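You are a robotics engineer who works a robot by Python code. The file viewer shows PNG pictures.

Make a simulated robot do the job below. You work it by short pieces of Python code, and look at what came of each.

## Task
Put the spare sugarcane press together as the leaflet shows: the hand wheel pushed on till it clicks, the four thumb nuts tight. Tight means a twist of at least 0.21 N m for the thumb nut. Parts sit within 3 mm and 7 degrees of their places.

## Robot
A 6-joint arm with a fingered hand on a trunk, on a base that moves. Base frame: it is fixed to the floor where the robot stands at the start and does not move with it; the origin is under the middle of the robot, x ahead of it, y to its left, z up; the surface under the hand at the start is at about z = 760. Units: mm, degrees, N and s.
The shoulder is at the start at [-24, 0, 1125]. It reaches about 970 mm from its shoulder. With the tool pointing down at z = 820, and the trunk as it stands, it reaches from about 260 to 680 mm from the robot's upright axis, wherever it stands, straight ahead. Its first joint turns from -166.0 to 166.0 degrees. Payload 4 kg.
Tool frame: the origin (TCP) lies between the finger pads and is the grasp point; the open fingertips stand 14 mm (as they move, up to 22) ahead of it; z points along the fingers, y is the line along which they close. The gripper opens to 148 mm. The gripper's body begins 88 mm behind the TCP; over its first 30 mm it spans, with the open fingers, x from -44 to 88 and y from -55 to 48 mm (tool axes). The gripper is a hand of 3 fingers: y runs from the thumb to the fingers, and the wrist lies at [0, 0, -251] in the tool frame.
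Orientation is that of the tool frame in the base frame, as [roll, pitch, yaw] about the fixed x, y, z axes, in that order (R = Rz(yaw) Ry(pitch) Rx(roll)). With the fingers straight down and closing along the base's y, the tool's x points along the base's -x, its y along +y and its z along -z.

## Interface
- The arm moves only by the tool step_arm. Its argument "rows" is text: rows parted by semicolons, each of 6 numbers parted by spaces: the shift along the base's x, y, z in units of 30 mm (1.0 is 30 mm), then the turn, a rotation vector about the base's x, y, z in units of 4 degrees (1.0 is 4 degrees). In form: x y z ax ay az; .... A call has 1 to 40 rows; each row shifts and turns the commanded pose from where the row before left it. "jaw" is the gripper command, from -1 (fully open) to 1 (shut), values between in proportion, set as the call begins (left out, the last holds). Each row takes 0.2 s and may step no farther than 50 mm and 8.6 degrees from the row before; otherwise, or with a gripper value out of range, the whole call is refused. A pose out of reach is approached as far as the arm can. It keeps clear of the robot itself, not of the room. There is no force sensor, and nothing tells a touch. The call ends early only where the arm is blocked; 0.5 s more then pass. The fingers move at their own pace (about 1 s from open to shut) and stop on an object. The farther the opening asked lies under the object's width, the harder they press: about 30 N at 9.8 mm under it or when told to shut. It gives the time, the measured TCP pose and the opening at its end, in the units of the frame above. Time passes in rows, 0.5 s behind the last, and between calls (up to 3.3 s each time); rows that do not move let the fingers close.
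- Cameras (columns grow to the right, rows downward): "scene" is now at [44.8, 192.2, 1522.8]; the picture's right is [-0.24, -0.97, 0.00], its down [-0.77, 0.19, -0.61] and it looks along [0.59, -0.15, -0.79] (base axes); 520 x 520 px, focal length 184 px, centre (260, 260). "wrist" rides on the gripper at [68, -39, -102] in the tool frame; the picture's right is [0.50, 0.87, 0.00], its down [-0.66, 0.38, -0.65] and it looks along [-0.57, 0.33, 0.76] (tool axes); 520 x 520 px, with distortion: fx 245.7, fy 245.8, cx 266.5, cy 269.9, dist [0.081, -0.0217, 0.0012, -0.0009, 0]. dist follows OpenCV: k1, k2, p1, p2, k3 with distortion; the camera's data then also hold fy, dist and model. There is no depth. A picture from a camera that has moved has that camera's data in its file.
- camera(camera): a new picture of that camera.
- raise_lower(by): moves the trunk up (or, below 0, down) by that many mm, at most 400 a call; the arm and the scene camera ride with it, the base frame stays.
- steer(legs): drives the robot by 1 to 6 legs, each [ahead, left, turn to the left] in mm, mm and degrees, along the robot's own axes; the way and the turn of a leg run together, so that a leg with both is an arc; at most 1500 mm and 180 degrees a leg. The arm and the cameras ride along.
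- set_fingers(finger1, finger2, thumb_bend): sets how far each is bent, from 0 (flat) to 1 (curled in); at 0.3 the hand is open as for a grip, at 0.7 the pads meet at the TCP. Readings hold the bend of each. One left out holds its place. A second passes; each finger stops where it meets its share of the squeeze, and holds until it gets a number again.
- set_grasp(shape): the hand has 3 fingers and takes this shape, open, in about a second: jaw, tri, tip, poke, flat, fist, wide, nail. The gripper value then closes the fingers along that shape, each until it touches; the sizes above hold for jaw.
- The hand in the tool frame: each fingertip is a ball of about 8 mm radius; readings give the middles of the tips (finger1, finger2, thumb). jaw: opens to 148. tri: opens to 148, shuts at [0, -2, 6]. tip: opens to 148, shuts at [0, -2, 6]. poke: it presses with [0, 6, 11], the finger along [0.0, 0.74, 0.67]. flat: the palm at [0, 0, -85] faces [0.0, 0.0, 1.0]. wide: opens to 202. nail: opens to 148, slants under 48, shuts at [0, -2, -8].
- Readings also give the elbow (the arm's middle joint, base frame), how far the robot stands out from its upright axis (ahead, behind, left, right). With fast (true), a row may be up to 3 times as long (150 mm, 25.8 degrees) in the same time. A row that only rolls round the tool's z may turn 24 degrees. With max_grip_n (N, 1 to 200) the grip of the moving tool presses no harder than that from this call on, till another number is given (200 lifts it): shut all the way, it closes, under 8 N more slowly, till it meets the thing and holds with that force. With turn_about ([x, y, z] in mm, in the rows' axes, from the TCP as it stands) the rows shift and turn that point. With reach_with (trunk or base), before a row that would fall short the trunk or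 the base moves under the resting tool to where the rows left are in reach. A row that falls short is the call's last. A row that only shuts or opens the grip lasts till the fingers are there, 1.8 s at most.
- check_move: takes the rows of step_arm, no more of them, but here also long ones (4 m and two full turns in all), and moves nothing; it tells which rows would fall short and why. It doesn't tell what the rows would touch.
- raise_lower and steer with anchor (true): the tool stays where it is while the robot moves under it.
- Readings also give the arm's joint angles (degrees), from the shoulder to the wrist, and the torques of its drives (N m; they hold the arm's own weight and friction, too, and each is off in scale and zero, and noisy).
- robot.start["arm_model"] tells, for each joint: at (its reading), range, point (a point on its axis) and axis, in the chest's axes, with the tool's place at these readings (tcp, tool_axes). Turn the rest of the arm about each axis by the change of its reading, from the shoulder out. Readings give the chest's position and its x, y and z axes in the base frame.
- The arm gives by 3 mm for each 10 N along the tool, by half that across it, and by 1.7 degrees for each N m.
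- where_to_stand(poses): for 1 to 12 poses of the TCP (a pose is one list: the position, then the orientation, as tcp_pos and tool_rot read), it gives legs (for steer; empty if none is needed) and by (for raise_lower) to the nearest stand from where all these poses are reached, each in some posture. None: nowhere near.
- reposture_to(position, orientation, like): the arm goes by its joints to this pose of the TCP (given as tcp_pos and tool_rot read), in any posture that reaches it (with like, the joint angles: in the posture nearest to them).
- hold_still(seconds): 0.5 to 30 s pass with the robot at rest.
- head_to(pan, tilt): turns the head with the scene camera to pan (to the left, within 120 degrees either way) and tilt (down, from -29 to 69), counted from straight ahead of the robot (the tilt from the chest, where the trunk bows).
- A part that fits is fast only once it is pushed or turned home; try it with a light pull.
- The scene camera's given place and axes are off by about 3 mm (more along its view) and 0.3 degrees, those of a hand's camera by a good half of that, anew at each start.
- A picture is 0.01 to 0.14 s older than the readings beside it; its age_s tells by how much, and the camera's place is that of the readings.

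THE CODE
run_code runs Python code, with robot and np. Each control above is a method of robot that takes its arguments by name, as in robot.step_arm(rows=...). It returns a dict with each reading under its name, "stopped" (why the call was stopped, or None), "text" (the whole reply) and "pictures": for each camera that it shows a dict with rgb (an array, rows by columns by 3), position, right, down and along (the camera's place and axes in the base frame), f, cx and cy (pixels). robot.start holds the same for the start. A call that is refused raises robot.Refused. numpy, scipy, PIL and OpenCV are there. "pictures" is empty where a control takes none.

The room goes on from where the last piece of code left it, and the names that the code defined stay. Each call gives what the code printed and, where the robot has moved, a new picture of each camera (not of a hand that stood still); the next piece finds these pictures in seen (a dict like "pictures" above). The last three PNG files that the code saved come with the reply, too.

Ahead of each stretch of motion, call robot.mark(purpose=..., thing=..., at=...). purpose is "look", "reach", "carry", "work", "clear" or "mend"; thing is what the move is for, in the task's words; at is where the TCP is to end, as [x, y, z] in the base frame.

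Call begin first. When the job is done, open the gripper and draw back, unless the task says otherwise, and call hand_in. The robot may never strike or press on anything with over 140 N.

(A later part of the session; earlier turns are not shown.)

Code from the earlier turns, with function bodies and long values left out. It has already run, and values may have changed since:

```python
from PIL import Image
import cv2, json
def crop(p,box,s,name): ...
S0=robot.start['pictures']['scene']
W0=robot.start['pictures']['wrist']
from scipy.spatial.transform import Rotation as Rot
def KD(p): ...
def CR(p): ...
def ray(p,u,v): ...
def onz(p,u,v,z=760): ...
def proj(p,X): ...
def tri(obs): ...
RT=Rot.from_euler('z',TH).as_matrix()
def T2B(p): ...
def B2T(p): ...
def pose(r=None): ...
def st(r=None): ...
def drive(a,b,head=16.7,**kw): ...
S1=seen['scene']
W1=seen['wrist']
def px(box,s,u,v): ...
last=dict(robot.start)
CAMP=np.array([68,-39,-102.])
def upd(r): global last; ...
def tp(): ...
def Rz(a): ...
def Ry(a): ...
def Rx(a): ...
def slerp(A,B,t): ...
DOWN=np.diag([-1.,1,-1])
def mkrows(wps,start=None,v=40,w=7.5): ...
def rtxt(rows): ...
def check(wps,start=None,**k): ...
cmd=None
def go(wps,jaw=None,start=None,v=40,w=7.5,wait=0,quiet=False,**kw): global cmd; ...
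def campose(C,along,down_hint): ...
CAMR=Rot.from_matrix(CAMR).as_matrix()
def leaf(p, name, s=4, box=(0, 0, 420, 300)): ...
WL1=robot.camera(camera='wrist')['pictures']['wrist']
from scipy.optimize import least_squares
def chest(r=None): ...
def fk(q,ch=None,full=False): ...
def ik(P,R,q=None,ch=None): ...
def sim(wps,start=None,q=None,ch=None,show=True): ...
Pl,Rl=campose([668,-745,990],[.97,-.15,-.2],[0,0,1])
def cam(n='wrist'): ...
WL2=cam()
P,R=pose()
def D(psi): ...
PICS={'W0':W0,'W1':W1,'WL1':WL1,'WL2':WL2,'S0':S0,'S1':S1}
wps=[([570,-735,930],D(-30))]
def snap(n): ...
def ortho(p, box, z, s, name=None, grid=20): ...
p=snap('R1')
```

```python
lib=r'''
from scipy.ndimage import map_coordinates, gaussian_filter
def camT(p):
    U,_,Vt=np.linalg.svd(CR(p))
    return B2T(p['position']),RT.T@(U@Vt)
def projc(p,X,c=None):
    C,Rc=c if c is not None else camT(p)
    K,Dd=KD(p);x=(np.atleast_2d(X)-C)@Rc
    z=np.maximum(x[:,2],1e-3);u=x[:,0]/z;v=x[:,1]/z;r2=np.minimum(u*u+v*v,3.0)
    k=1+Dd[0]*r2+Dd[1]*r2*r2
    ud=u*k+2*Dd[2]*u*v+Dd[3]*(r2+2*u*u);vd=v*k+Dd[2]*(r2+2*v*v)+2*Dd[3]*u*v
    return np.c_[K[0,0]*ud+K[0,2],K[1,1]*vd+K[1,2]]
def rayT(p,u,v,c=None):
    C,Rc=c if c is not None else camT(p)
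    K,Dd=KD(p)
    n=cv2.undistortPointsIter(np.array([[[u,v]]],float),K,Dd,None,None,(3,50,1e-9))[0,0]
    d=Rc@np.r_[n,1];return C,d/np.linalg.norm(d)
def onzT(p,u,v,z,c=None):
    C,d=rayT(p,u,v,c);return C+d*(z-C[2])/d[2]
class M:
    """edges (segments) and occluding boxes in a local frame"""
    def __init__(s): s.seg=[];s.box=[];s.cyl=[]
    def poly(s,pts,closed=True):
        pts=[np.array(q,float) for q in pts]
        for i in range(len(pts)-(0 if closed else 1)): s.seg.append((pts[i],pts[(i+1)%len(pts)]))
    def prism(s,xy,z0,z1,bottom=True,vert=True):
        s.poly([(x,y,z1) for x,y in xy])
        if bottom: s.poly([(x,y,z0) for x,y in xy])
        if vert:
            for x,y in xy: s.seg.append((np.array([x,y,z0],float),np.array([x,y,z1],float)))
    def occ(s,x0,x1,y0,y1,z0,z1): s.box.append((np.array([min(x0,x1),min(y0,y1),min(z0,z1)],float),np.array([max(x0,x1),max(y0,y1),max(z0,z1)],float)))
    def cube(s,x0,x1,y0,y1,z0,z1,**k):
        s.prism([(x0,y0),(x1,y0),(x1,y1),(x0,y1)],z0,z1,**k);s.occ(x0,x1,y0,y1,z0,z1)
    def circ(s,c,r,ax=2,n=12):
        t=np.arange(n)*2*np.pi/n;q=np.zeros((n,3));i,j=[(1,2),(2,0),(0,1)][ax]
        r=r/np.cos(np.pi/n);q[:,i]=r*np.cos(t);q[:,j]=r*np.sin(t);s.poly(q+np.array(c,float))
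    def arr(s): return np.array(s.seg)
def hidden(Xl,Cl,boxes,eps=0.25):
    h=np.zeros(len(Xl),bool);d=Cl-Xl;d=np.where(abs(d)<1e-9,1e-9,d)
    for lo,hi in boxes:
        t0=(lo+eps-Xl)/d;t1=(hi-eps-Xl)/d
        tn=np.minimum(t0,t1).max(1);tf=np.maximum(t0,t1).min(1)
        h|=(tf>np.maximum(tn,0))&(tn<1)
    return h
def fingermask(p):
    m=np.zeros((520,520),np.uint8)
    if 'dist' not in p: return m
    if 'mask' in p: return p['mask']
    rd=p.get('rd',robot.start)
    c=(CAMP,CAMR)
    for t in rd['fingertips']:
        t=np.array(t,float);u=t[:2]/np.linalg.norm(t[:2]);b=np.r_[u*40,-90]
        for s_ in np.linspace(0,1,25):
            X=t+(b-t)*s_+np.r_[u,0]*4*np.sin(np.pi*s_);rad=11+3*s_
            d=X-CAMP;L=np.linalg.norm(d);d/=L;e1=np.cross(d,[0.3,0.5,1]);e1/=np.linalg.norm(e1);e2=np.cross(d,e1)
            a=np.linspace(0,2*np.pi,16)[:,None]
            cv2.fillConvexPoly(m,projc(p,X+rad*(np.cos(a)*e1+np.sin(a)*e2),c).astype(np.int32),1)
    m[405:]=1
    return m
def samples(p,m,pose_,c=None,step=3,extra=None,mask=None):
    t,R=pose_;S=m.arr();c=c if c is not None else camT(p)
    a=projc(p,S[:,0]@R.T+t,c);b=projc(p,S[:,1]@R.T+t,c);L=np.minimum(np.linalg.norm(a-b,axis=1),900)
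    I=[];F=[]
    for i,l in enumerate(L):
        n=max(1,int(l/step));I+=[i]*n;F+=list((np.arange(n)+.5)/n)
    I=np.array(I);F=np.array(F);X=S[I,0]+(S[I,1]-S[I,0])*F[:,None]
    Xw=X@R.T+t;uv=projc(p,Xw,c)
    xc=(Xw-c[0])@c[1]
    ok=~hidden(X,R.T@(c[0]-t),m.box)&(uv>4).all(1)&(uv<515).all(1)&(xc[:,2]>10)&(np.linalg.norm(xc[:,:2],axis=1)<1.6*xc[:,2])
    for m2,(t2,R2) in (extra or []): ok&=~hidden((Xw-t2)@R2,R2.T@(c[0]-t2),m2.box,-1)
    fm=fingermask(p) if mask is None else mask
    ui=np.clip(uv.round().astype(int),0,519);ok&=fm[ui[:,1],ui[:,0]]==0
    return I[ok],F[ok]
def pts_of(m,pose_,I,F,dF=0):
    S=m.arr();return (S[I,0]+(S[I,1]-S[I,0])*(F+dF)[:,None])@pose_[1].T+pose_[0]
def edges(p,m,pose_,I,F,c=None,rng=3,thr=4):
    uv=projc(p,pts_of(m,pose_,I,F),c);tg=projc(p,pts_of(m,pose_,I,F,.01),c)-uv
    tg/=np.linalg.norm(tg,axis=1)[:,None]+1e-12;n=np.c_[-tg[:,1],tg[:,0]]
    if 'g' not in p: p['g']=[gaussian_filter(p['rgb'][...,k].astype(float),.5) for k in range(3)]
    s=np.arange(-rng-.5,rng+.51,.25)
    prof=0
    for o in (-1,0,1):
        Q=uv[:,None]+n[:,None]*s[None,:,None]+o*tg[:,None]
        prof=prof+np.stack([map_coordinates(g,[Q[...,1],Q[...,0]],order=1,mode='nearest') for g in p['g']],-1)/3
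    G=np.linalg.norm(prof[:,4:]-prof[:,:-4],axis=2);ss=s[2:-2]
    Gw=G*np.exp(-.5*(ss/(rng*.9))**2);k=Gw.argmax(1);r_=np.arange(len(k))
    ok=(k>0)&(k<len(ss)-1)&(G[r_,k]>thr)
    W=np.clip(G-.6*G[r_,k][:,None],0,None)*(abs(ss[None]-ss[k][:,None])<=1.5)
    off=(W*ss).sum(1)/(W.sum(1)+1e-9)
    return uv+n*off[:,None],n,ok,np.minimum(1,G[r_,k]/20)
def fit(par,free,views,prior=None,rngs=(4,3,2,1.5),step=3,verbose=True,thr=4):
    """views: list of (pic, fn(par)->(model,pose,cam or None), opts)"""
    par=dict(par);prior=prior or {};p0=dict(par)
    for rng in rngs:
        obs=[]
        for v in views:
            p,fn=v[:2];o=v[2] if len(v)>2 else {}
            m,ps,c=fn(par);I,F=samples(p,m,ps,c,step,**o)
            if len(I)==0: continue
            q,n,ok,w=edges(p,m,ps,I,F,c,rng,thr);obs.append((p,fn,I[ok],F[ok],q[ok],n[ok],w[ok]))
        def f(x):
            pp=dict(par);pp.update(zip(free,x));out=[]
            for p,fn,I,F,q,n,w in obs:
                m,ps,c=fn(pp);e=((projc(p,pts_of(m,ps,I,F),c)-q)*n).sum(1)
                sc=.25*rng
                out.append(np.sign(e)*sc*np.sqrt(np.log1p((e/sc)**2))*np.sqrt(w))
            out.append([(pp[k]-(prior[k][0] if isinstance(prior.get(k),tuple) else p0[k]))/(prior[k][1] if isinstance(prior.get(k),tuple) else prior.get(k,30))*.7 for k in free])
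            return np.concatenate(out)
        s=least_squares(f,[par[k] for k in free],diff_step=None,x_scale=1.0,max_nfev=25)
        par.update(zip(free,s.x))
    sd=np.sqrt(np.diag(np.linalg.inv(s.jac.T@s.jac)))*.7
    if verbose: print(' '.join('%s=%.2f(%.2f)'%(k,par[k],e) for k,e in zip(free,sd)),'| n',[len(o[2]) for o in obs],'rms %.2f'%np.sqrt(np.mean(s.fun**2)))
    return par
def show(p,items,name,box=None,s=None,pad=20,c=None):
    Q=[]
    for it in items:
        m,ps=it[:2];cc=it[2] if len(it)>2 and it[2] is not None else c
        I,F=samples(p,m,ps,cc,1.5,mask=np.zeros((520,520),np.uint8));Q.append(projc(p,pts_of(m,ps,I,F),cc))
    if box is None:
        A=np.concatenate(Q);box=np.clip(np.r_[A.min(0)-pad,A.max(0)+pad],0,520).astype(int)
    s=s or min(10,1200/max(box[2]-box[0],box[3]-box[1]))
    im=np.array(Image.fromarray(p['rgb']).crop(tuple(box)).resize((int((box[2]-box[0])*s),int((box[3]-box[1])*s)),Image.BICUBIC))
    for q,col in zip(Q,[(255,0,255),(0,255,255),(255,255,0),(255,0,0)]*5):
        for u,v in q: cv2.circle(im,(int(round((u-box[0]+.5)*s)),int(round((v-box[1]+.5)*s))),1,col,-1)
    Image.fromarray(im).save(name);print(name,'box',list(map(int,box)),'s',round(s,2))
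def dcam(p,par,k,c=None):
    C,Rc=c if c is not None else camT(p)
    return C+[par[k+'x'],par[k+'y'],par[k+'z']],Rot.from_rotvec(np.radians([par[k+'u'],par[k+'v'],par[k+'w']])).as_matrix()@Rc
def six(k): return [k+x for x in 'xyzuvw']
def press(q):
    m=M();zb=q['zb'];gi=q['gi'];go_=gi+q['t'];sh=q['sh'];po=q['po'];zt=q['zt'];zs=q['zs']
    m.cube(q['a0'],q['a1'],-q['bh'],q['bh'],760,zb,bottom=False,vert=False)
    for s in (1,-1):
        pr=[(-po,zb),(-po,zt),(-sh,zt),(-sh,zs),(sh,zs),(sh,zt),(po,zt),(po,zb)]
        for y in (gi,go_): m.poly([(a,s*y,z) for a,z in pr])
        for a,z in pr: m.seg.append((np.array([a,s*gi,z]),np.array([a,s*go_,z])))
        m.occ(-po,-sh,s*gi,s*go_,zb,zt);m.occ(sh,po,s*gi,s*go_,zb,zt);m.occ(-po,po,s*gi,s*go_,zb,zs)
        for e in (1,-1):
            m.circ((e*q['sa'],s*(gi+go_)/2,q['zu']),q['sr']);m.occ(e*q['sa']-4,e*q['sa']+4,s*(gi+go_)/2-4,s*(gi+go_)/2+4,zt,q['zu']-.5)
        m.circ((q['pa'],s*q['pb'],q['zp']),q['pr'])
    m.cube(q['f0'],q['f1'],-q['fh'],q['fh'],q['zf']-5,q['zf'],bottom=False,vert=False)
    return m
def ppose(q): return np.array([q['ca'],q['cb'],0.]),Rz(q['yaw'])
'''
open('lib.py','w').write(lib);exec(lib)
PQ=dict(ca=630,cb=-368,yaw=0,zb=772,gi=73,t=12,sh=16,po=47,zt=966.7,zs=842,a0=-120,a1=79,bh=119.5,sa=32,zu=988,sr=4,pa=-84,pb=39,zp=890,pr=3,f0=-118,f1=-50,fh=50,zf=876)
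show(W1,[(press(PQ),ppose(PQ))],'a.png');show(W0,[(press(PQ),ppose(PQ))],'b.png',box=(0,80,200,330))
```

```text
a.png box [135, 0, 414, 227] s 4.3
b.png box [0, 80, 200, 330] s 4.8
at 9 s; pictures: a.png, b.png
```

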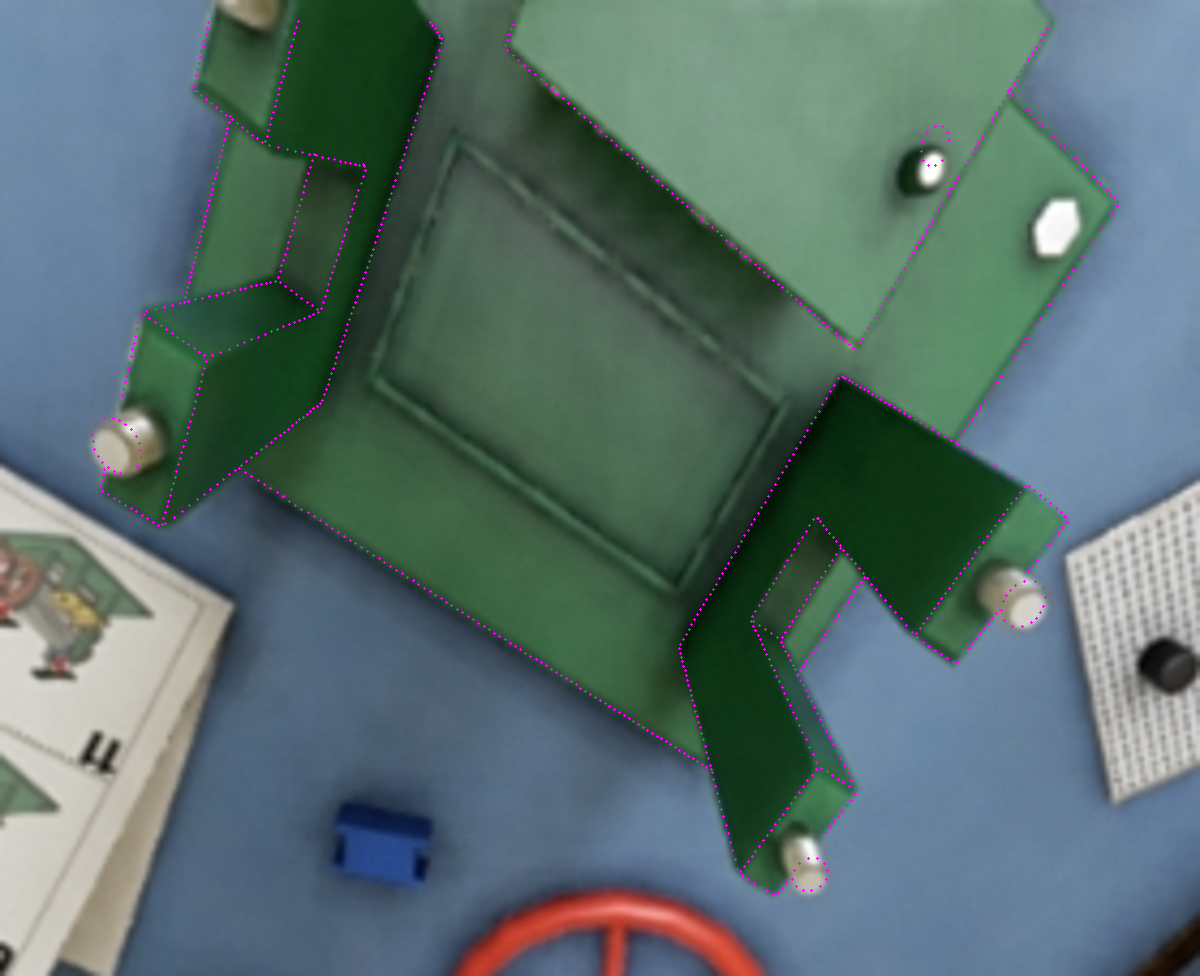

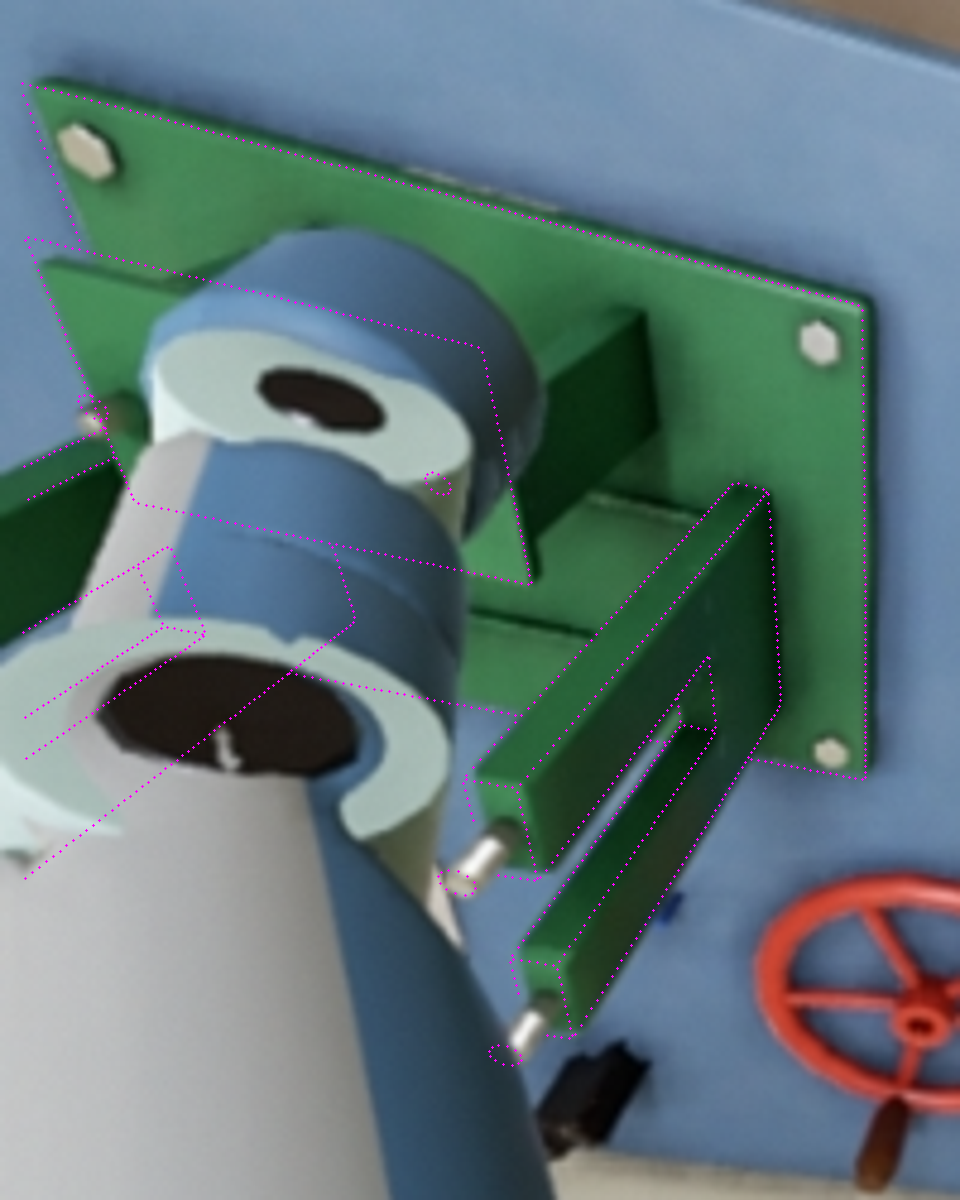

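```python
PQ.update(f0=-114,pa=-82)
for k in six('A')+six('B'): PQ[k]=0
pri={k:(0,1.2 if k[1] in 'xyz' else .2) for k in six('A')+six('B')}
free=['ca','cb','yaw','zb','gi','t','sh','po','zt','zs','a0','a1','bh','sa','zu','pa','pb','zp','f0','f1','fh','zf']+six('A')+six('B')
V=[(W0,lambda q:(press(q),ppose(q),dcam(W0,q,'A'))),(W1,lambda q:(press(q),ppose(q),dcam(W1,q,'B')))]
PQ=fit(PQ,free,V,pri)
def guide(q):
    m=M();L=q['L'];W=q['W'];h=q['h'];H=q['H'];wo=q['wo'];wi=wo-q['wt']
    pr=[(-L,0),(-L,h),(-wo,h),(-wo,H),(-wi,H),(-wi,h),(wi,h),(wi,H),(wo,H),(wo,h),(L,h),(L,0)]
    for x in(-W,W): m.poly([(x,y,z) for y,z in pr])
    for y,z in pr: m.seg.append((np.array([-W,y,z]),np.array([W,y,z])))
    m.occ(-W,W,-L,L,0,h);m.occ(-W,W,wi,wo,0,H);m.occ(-W,W,-wi,-wo,0,H)
    for s in(1,-1): m.circ((0,s*q['hy'],h),q['hr'])
    return m
def tpose(q): return np.array([q['a'],q['b'],q.get('z',760.)]),Rz(q['yaw'])
GQ=dict(a=646,b=-751.5,yaw=-109.5,L=50,W=33,h=4,H=30,wo=25,wt=4,hy=39,hr=4.5)
R1=PICS['R1']
GQ=fit(GQ,list(GQ),[(R1,lambda q:(guide(q),tpose(q),None))],step=1.5)
show(R1,[(guide(GQ),tpose(GQ))],'a.png')
show(W0,[V[0][1](PQ)],'b.png',box=(0,80,200,330))
```

```text
ca=631.63(1.23) cb=-367.63(1.07) yaw=-0.11(0.14) zb=763.34(3.07) gi=73.88(0.44) t=11.90(0.17) sh=15.71(0.16) po=47.63(0.29) zt=964.52(1.93) zs=841.77(2.71) a0=-120.52(0.72) a1=80.28(0.63) bh=122.64(0.74) sa=32.94(0.32) zu=986.41(1.88) pa=-82.13(0.53) pb=39.87(0.54) zp=891.18(2.28) f0=-117.38(0.76) f1=-51.50(0.33) fh=49.46(0.39) zf=875.87(2.35) Ax=-0.27(1.08) Ay=-0.10(1.10) Az=-0.37(1.02) Au=0.03(0.11) Av=0.08(0.14) Aw=0.08(0.13) Bx=0.27(1.08) By=0.10(1.10) Bz=0.39(1.01) Bu=-0.04(0.04) Bv=-0.11(0.07) Bw=-0.13(0.14) | n [313, 528] rms 0.27
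a=648.90(0.12) b=-752.07(0.07) yaw=-109.31(0.10) L=51.16(0.09) W=34.83(0.07) h=0.00(0.30) H=27.56(0.24) wo=26.64(0.12) wt=4.29(0.16) hy=39.00(30.00) hr=4.50(30.00) | n [513] rms 0.12
a.png box [197, 151, 314, 277] s 9.52
b.png box [0, 80, 200, 330] s 4.8
at 9 s; pictures: a.png, b.png
```

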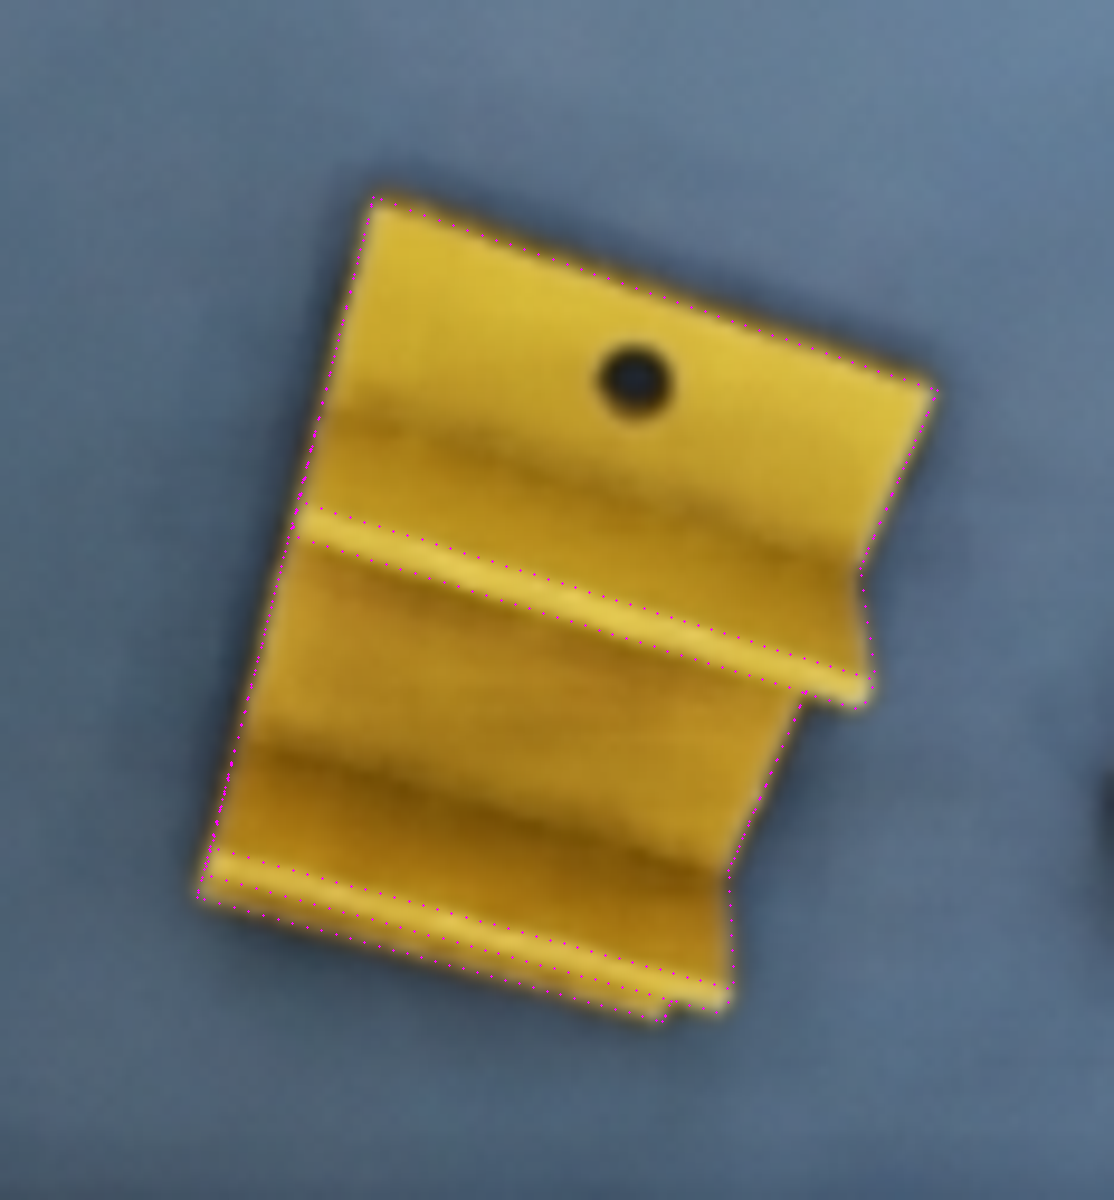

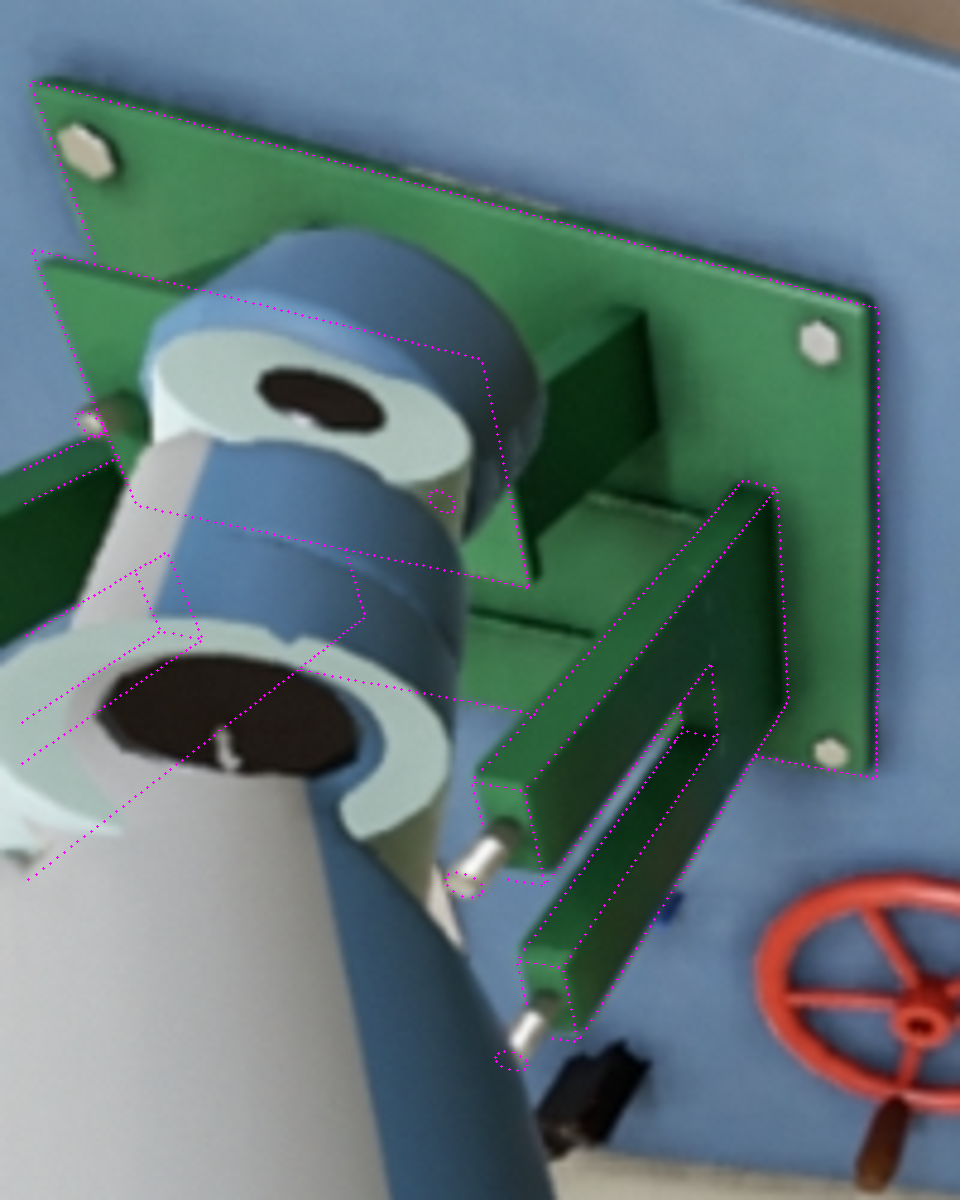

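```python
GQ.update(h=4,H=31,L=50.4,W=34.3,wo=26.2,a=647,b=-752,hy=40)
GQ=fit(GQ,['a','b','yaw','L','W','H','wo','wt','hy','hr'],[(R1,lambda q:(guide(q),tpose(q),None))],step=1.5,rngs=(2,1.5))
def az(d): return np.array([np.cos(np.radians(d)),np.sin(np.radians(d)),0])
def jw(r): return 1-(2*r-16)/74
psi=GQ['yaw']+60
G=np.array([GQ['a'],GQ['b'],798])-20*az(psi+30)
robot.mark(purpose='reach',thing='yellow feed guide',at=T2B(G).tolist())
r=go([(G+[0,0,45],D(psi))],start=cmd,jaw=jw(62),wait=1)
print(r['bend'],r['fingertips'])
p=snap('G1')
def tips(p,name,box=(0,0,520,420),s=2.8):
    m=M()
    for t in p['rd']['fingertips']:
        t=np.array(t,float);d=t-CAMP;d/=np.linalg.norm(d);e1=np.cross(d,[0,0,1]);e1/=np.linalg.norm(e1);e2=np.cross(d,e1)
        m.poly([t+8*(np.cos(a)*e1+np.sin(a)*e2) for a in np.arange(16)*np.pi/8])
    show(p,[(m,(np.zeros(3),np.eye(3)),(CAMP,CAMR))],name,box,s)
tips(p,'a.png')
```

```text
a=646.60(0.11) b=-751.85(0.08) yaw=-109.35(0.11) L=50.27(0.12) W=34.29(0.08) H=31.14(0.22) wo=26.32(0.11) wt=4.33(0.16) hy=39.94(0.37) hr=4.08(0.25) | n [536] rms 0.21
t 10.3 tcpT [ 627.1 -744.2  844. ] rotT [179.8  -0.1 130.5] w 106.3 J [40.3, 47.2, 0.0, 83.9, 7.6, 43.5, -85.6] base [ 200. -370.] 17.2 chest [ 148.9 -370.7 1129.8] [-275.0, 42.0]
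  err [-0.6  1.   1. ] [ 0.2 -0.1 -0.2]
[0.43, 0.43, 0.4] [[48.7, 27.9, 7.4], [-49.0, 28.4, 7.2], [0.2, -61.2, 6.8]]
G1 camTCP-cmd [0.7 0.8 0.4] [0.3 0.  0. ] fk-cmd [1.1 0.7 0.9]
a.png box [0, 0, 520, 420] s 2.8
at 10 s; pictures: scene, wrist, a.png
```

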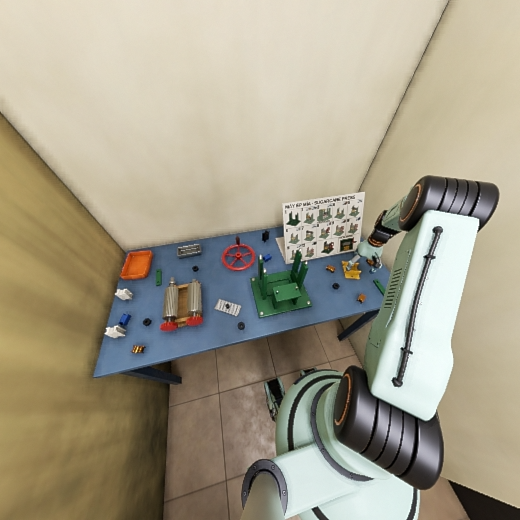

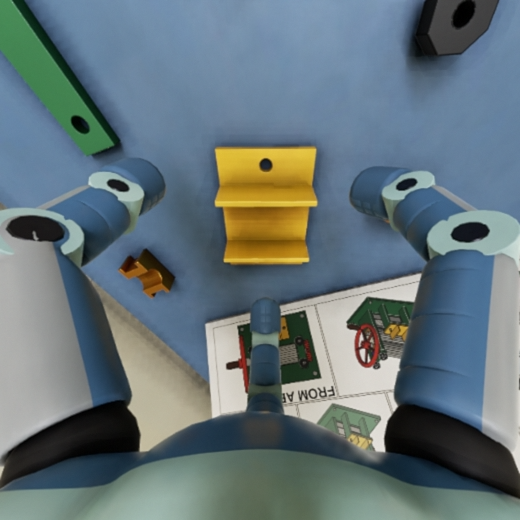

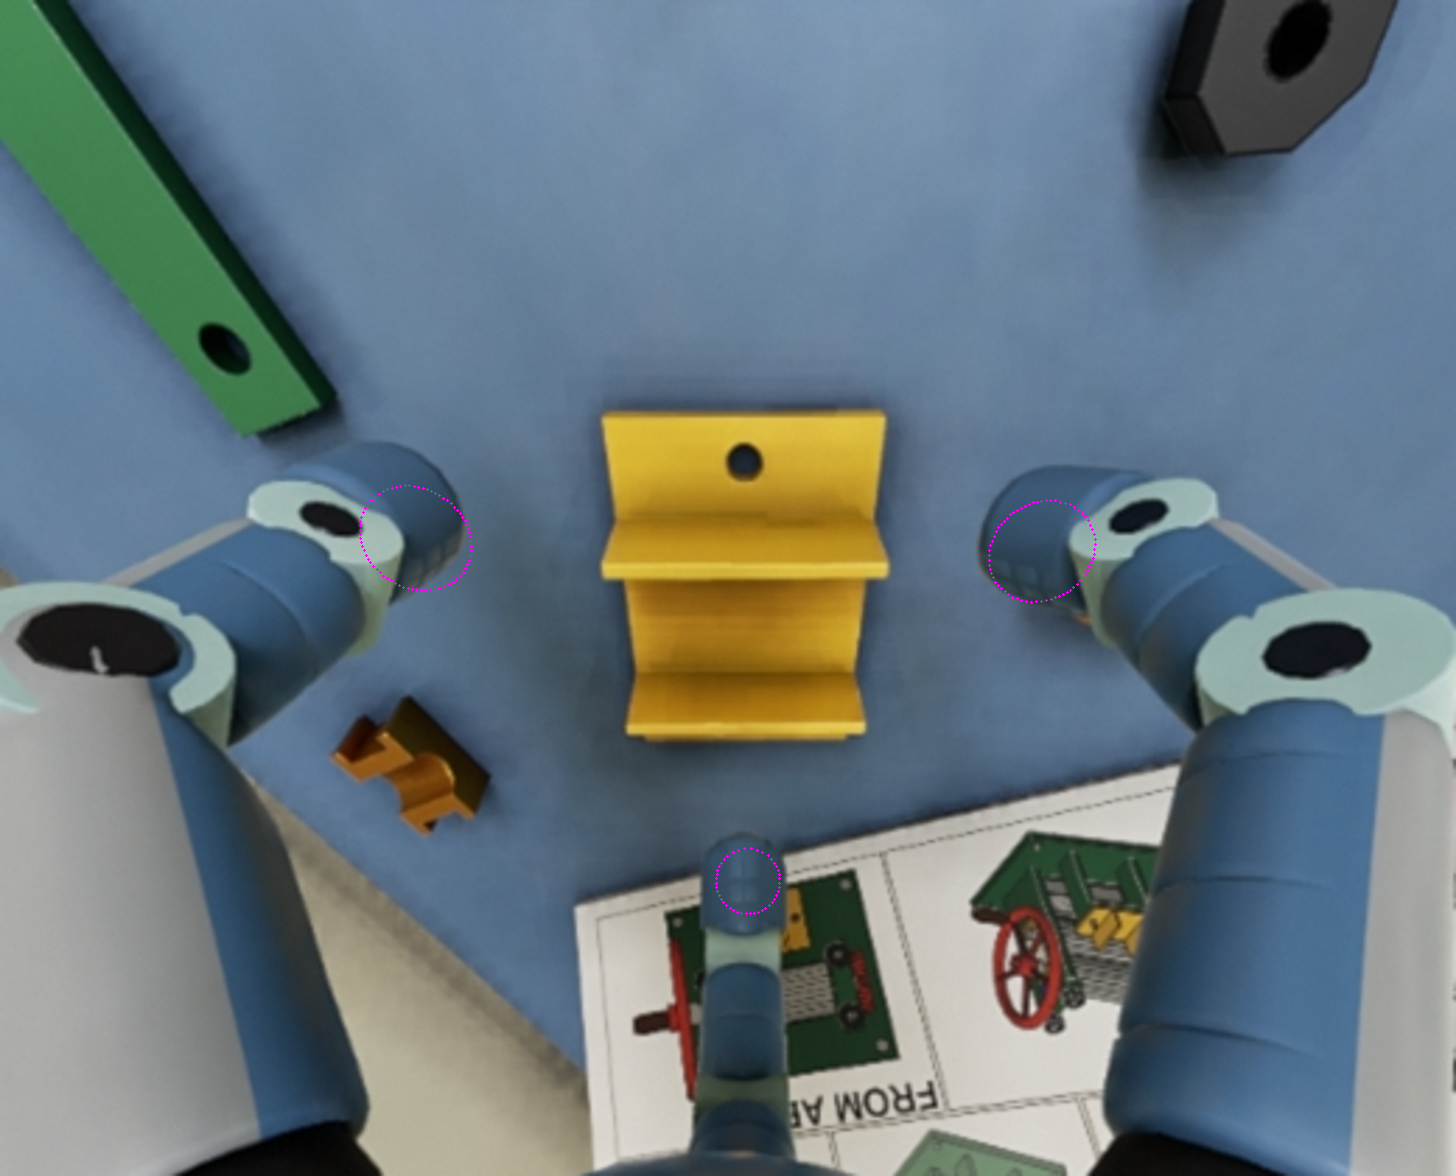

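```python
def onplane_tool(p,u,v,n,d):
    C,r_=rayT(p,u,v,(CAMP,CAMR));n=np.array(n,float);return C+r_*(d-C@n)/(r_@n)
n1=np.array([.5,-.866,0]);u1=np.array([.866,.5,0])
for nm,pp,th,f1 in [('open',W1,[(48,229),(67,163)],[(479,231),(458,164)]),('0.43',p,[(35,228),(118,185)],[(470,232),(407,184)])]:
    for u,v in th: X=onplane_tool(pp,u,v,[1,0,0],11);print(nm,'thumb',-X[1].round(1),X[2].round(1))
    for u,v in f1: X=onplane_tool(pp,u,v,n1,11);print(nm,'f1',(X@u1).round(1),X[2].round(1))
G1=PICS['G1']
GQ1=fit(GQ,['a','b','yaw'],[(G1,lambda q:(guide(q),tpose(q),None))],step=1.5)
GQ1['z']=760;GQ1=fit(GQ1,['a','b','yaw','z','L','W','H','wo','wt','hy','hr','h'],[(G1,lambda q:(guide(q),tpose(q),None)),(R1,lambda q:(guide(q),tpose(q),None))],step=1.5,rngs=(2,1.5),prior={'h':.5})
show(G1,[(guide(GQ1),tpose(GQ1))],'a.png')
crop(seen['scene'],(335,215,405,295),14,'b.png')
```

```text
open thumb 69.1 -46.5
open thumb 80.8 -15.8
open f1 68.1 -47.1
open f1 79.5 -15.3
0.43 thumb 71.0 -47.7
0.43 thumb 66.3 -14.9
0.43 f1 66.6 -46.3
0.43 f1 65.1 -13.0
a=647.67(0.04) b=-751.15(0.05) yaw=-109.36(0.07) | n [686] rms 0.29
a=650.21(0.26) b=-752.10(0.08) yaw=-109.36(0.06) z=756.51(0.55) L=51.68(0.14) W=35.23(0.08) H=30.08(0.31) wo=26.85(0.09) wt=4.19(0.08) hy=40.85(0.18) hr=4.53(0.10) h=1.83(0.29) | n [695, 540] rms 0.29
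a.png box [193, 127, 337, 283] s 7.69
at 10 s; pictures: a.png, b.png
```

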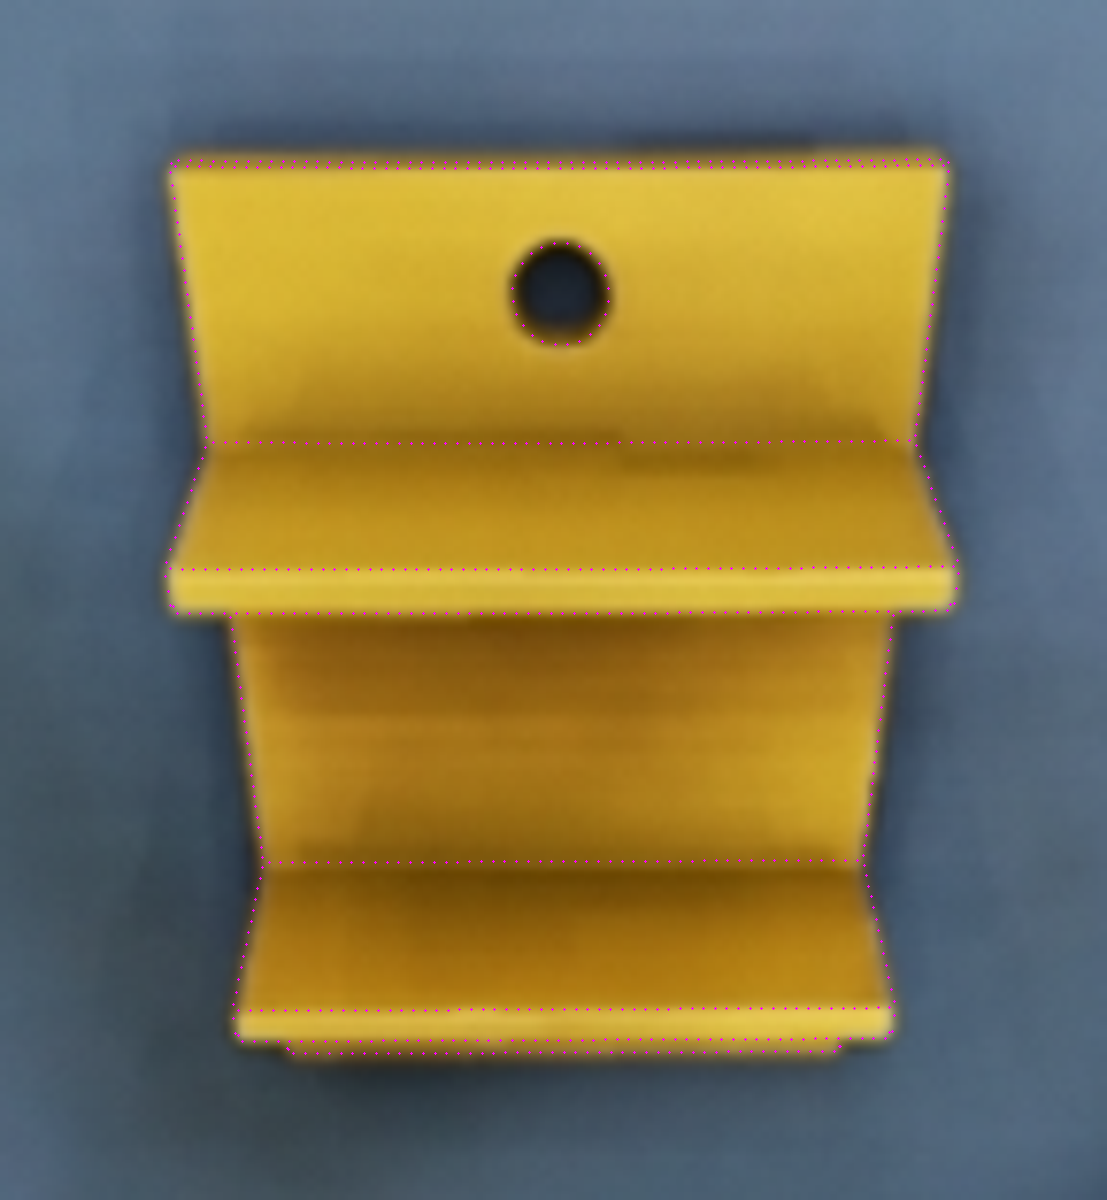

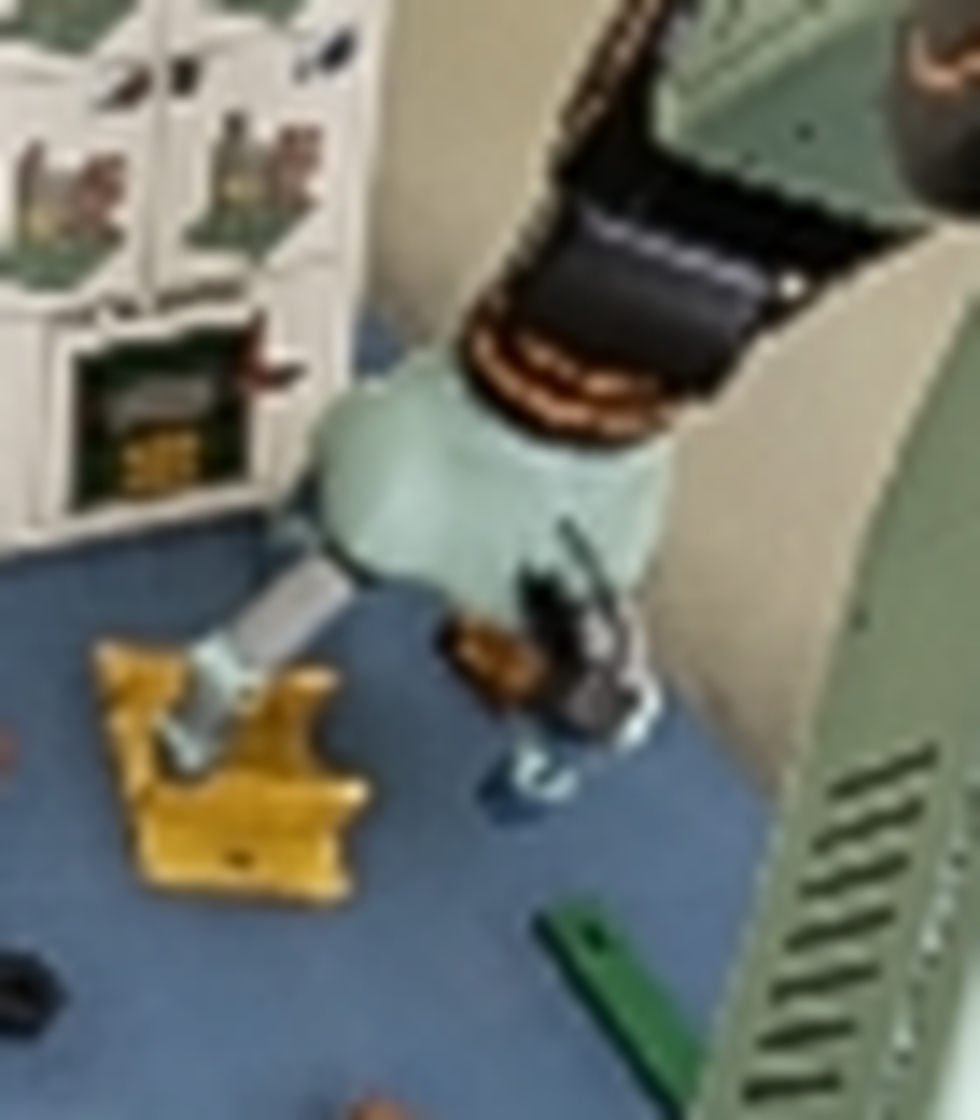

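```python
def fr(r=None):
    t=np.array((r or last)['fingertips']);return np.c_[np.linalg.norm(t[:,:2],axis=1),t[:,2]]
def setf(f1=None,f2=None,th=None):
    k={n:float(v) for n,v in (('finger1',f1),('finger2',f2),('thumb_bend',th)) if v is not None}
    r=upd(robot.set_fingers(**k));print('bend',r['bend'],'r,z',fr().tolist() and fr().round(1).tolist(),'w',r['grip_width']);return r
r=setf(.545,.41,.545);print(r['text'])
p=snap('G2');tips(p,'a.png')
```

```text
bend [0.54, 0.41, 0.54] r,z [[37.8, 5.8], [62.3, 5.8], [38.2, 6.8]] w 51.2
t: 11.2
tcp_pos: [814.1, -532.5, 843.9]
tool_rot: [179.8, -0.1, 147.2]
grip_width: 51.2
shape: fingers
bend: [0.54, 0.41, 0.54]
fingertips: [[33.1, 18.3, 5.8], [-54.0, 31.1, 5.8], [1.0, -38.2, 6.8]]
joint angles: [40.3, 47.1, 0.0, 84.1, 7.6, 43.3, -85.7]
joint torques: [1.78, -23.23, 1.99, -5.42, -0.11, -0.03, -0.07]
elbow: [580.3, -415.9, 1320.0]
trunk travel left (down, up): [-275.0, 42.0]
robot x, y, heading: [298.0, -296.9, 17.2]
stands out: [502.0, 278.0, 349.0, 438.0]
chest position: [249.5, -312.4, 1129.8]
chest axes: [[0.9471, 0.2925, -0.1322], [-0.295, 0.9555, 0.0], [0.1264, 0.039, 0.9912]]
head pan, tilt: [-13.8, 52.5]
G2 camTCP-cmd [0.4 1.  0.3] [ 0.3 -0.   0.1] fk-cmd [1.  0.7 0.9]
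a.png box [0, 0, 520, 420] s 2.8
at 11 s; pictures: scene, wrist, a.png
```

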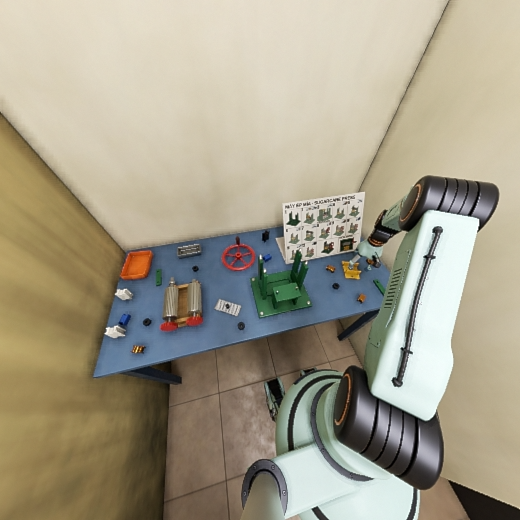

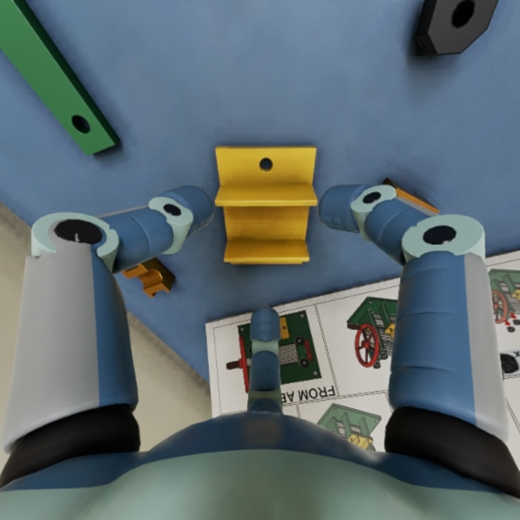

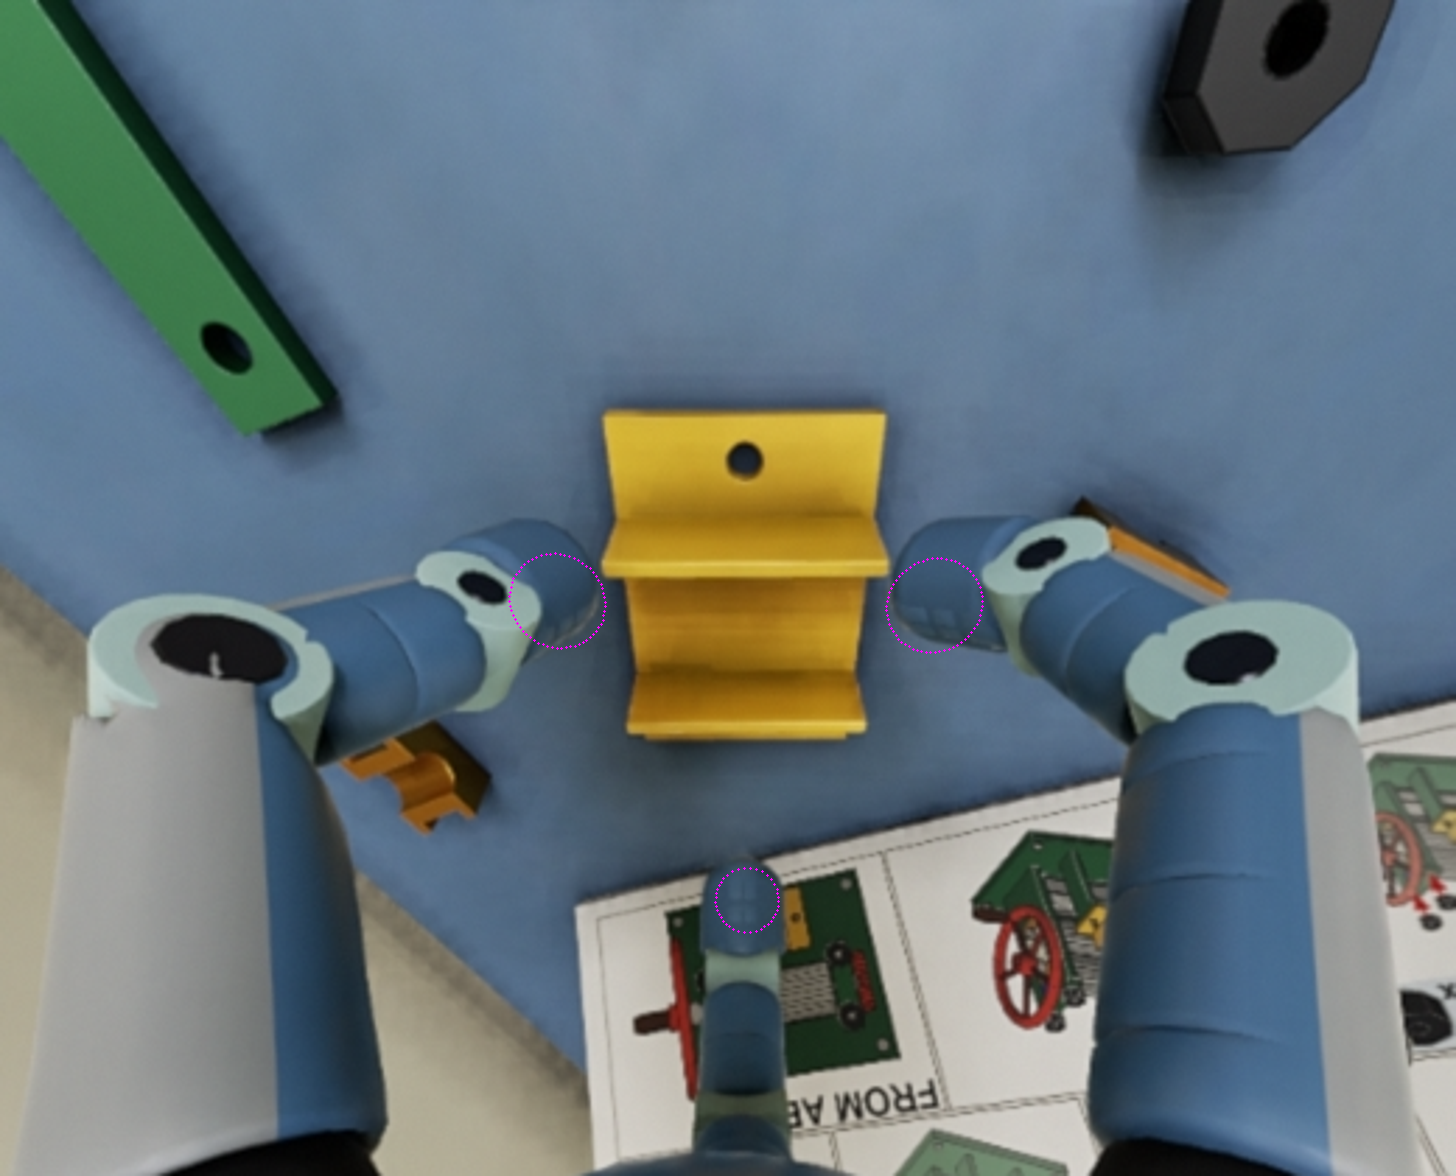

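```python
G=np.array([647.3,-751.3,790.5])-22*az(psi+30)
r=go([(G+[0,0,20],D(psi),20),(G,None,10)],start=cmd,max_grip_n=15)
p=snap('G3')
q=dict(GQ1);q=fit(q,['a','b','yaw'],[(p,lambda q:(guide(q),tpose(q),None))],step=1.5)
q=fit(q,['a','b','yaw','z','L','W','H','wo','wt','hy','hr','h'],[(pp,lambda q:(guide(q),tpose(q),None)) for pp in (G1,p)],step=1.5,rngs=(2,1.5),prior={'h':(3.5,.3)})
show(p,[(guide(q),tpose(q))],'a.png')
```

```text
t 12.5 tcpT [ 625.7 -744.1  791.1] rotT [179.8  -0.1 130.5] w 51.2 J [40.0, 52.8, 0.0, 82.8, 8.3, 39.0, -86.3] base [ 200.1 -370. ] 17.2 chest [ 149.1 -370.9 1129.8] [-275.0, 42.0]
  err [-0.9 -0.1  0.6] [ 0.2 -0.1 -0.2]
G3 camTCP-cmd [ 1.4 -0.9  1.7] [0.2 0.  0. ] fk-cmd [ 0.8 -0.9  0.9]
a=652.27(0.04) b=-751.41(0.08) yaw=-109.19(0.08) | n [657] rms 0.39
a=646.31(0.13) b=-750.58(0.06) yaw=-109.26(0.05) z=766.16(0.31) L=49.64(0.08) W=33.74(0.06) H=27.07(0.21) wo=25.68(0.05) wt=3.94(0.05) hy=39.52(0.14) hr=4.33(0.09) h=1.15(0.16) | n [797, 677] rms 0.33
a.png box [179, 157, 354, 332] s 6.86
at 12 s; pictures: scene, wrist, a.png
```

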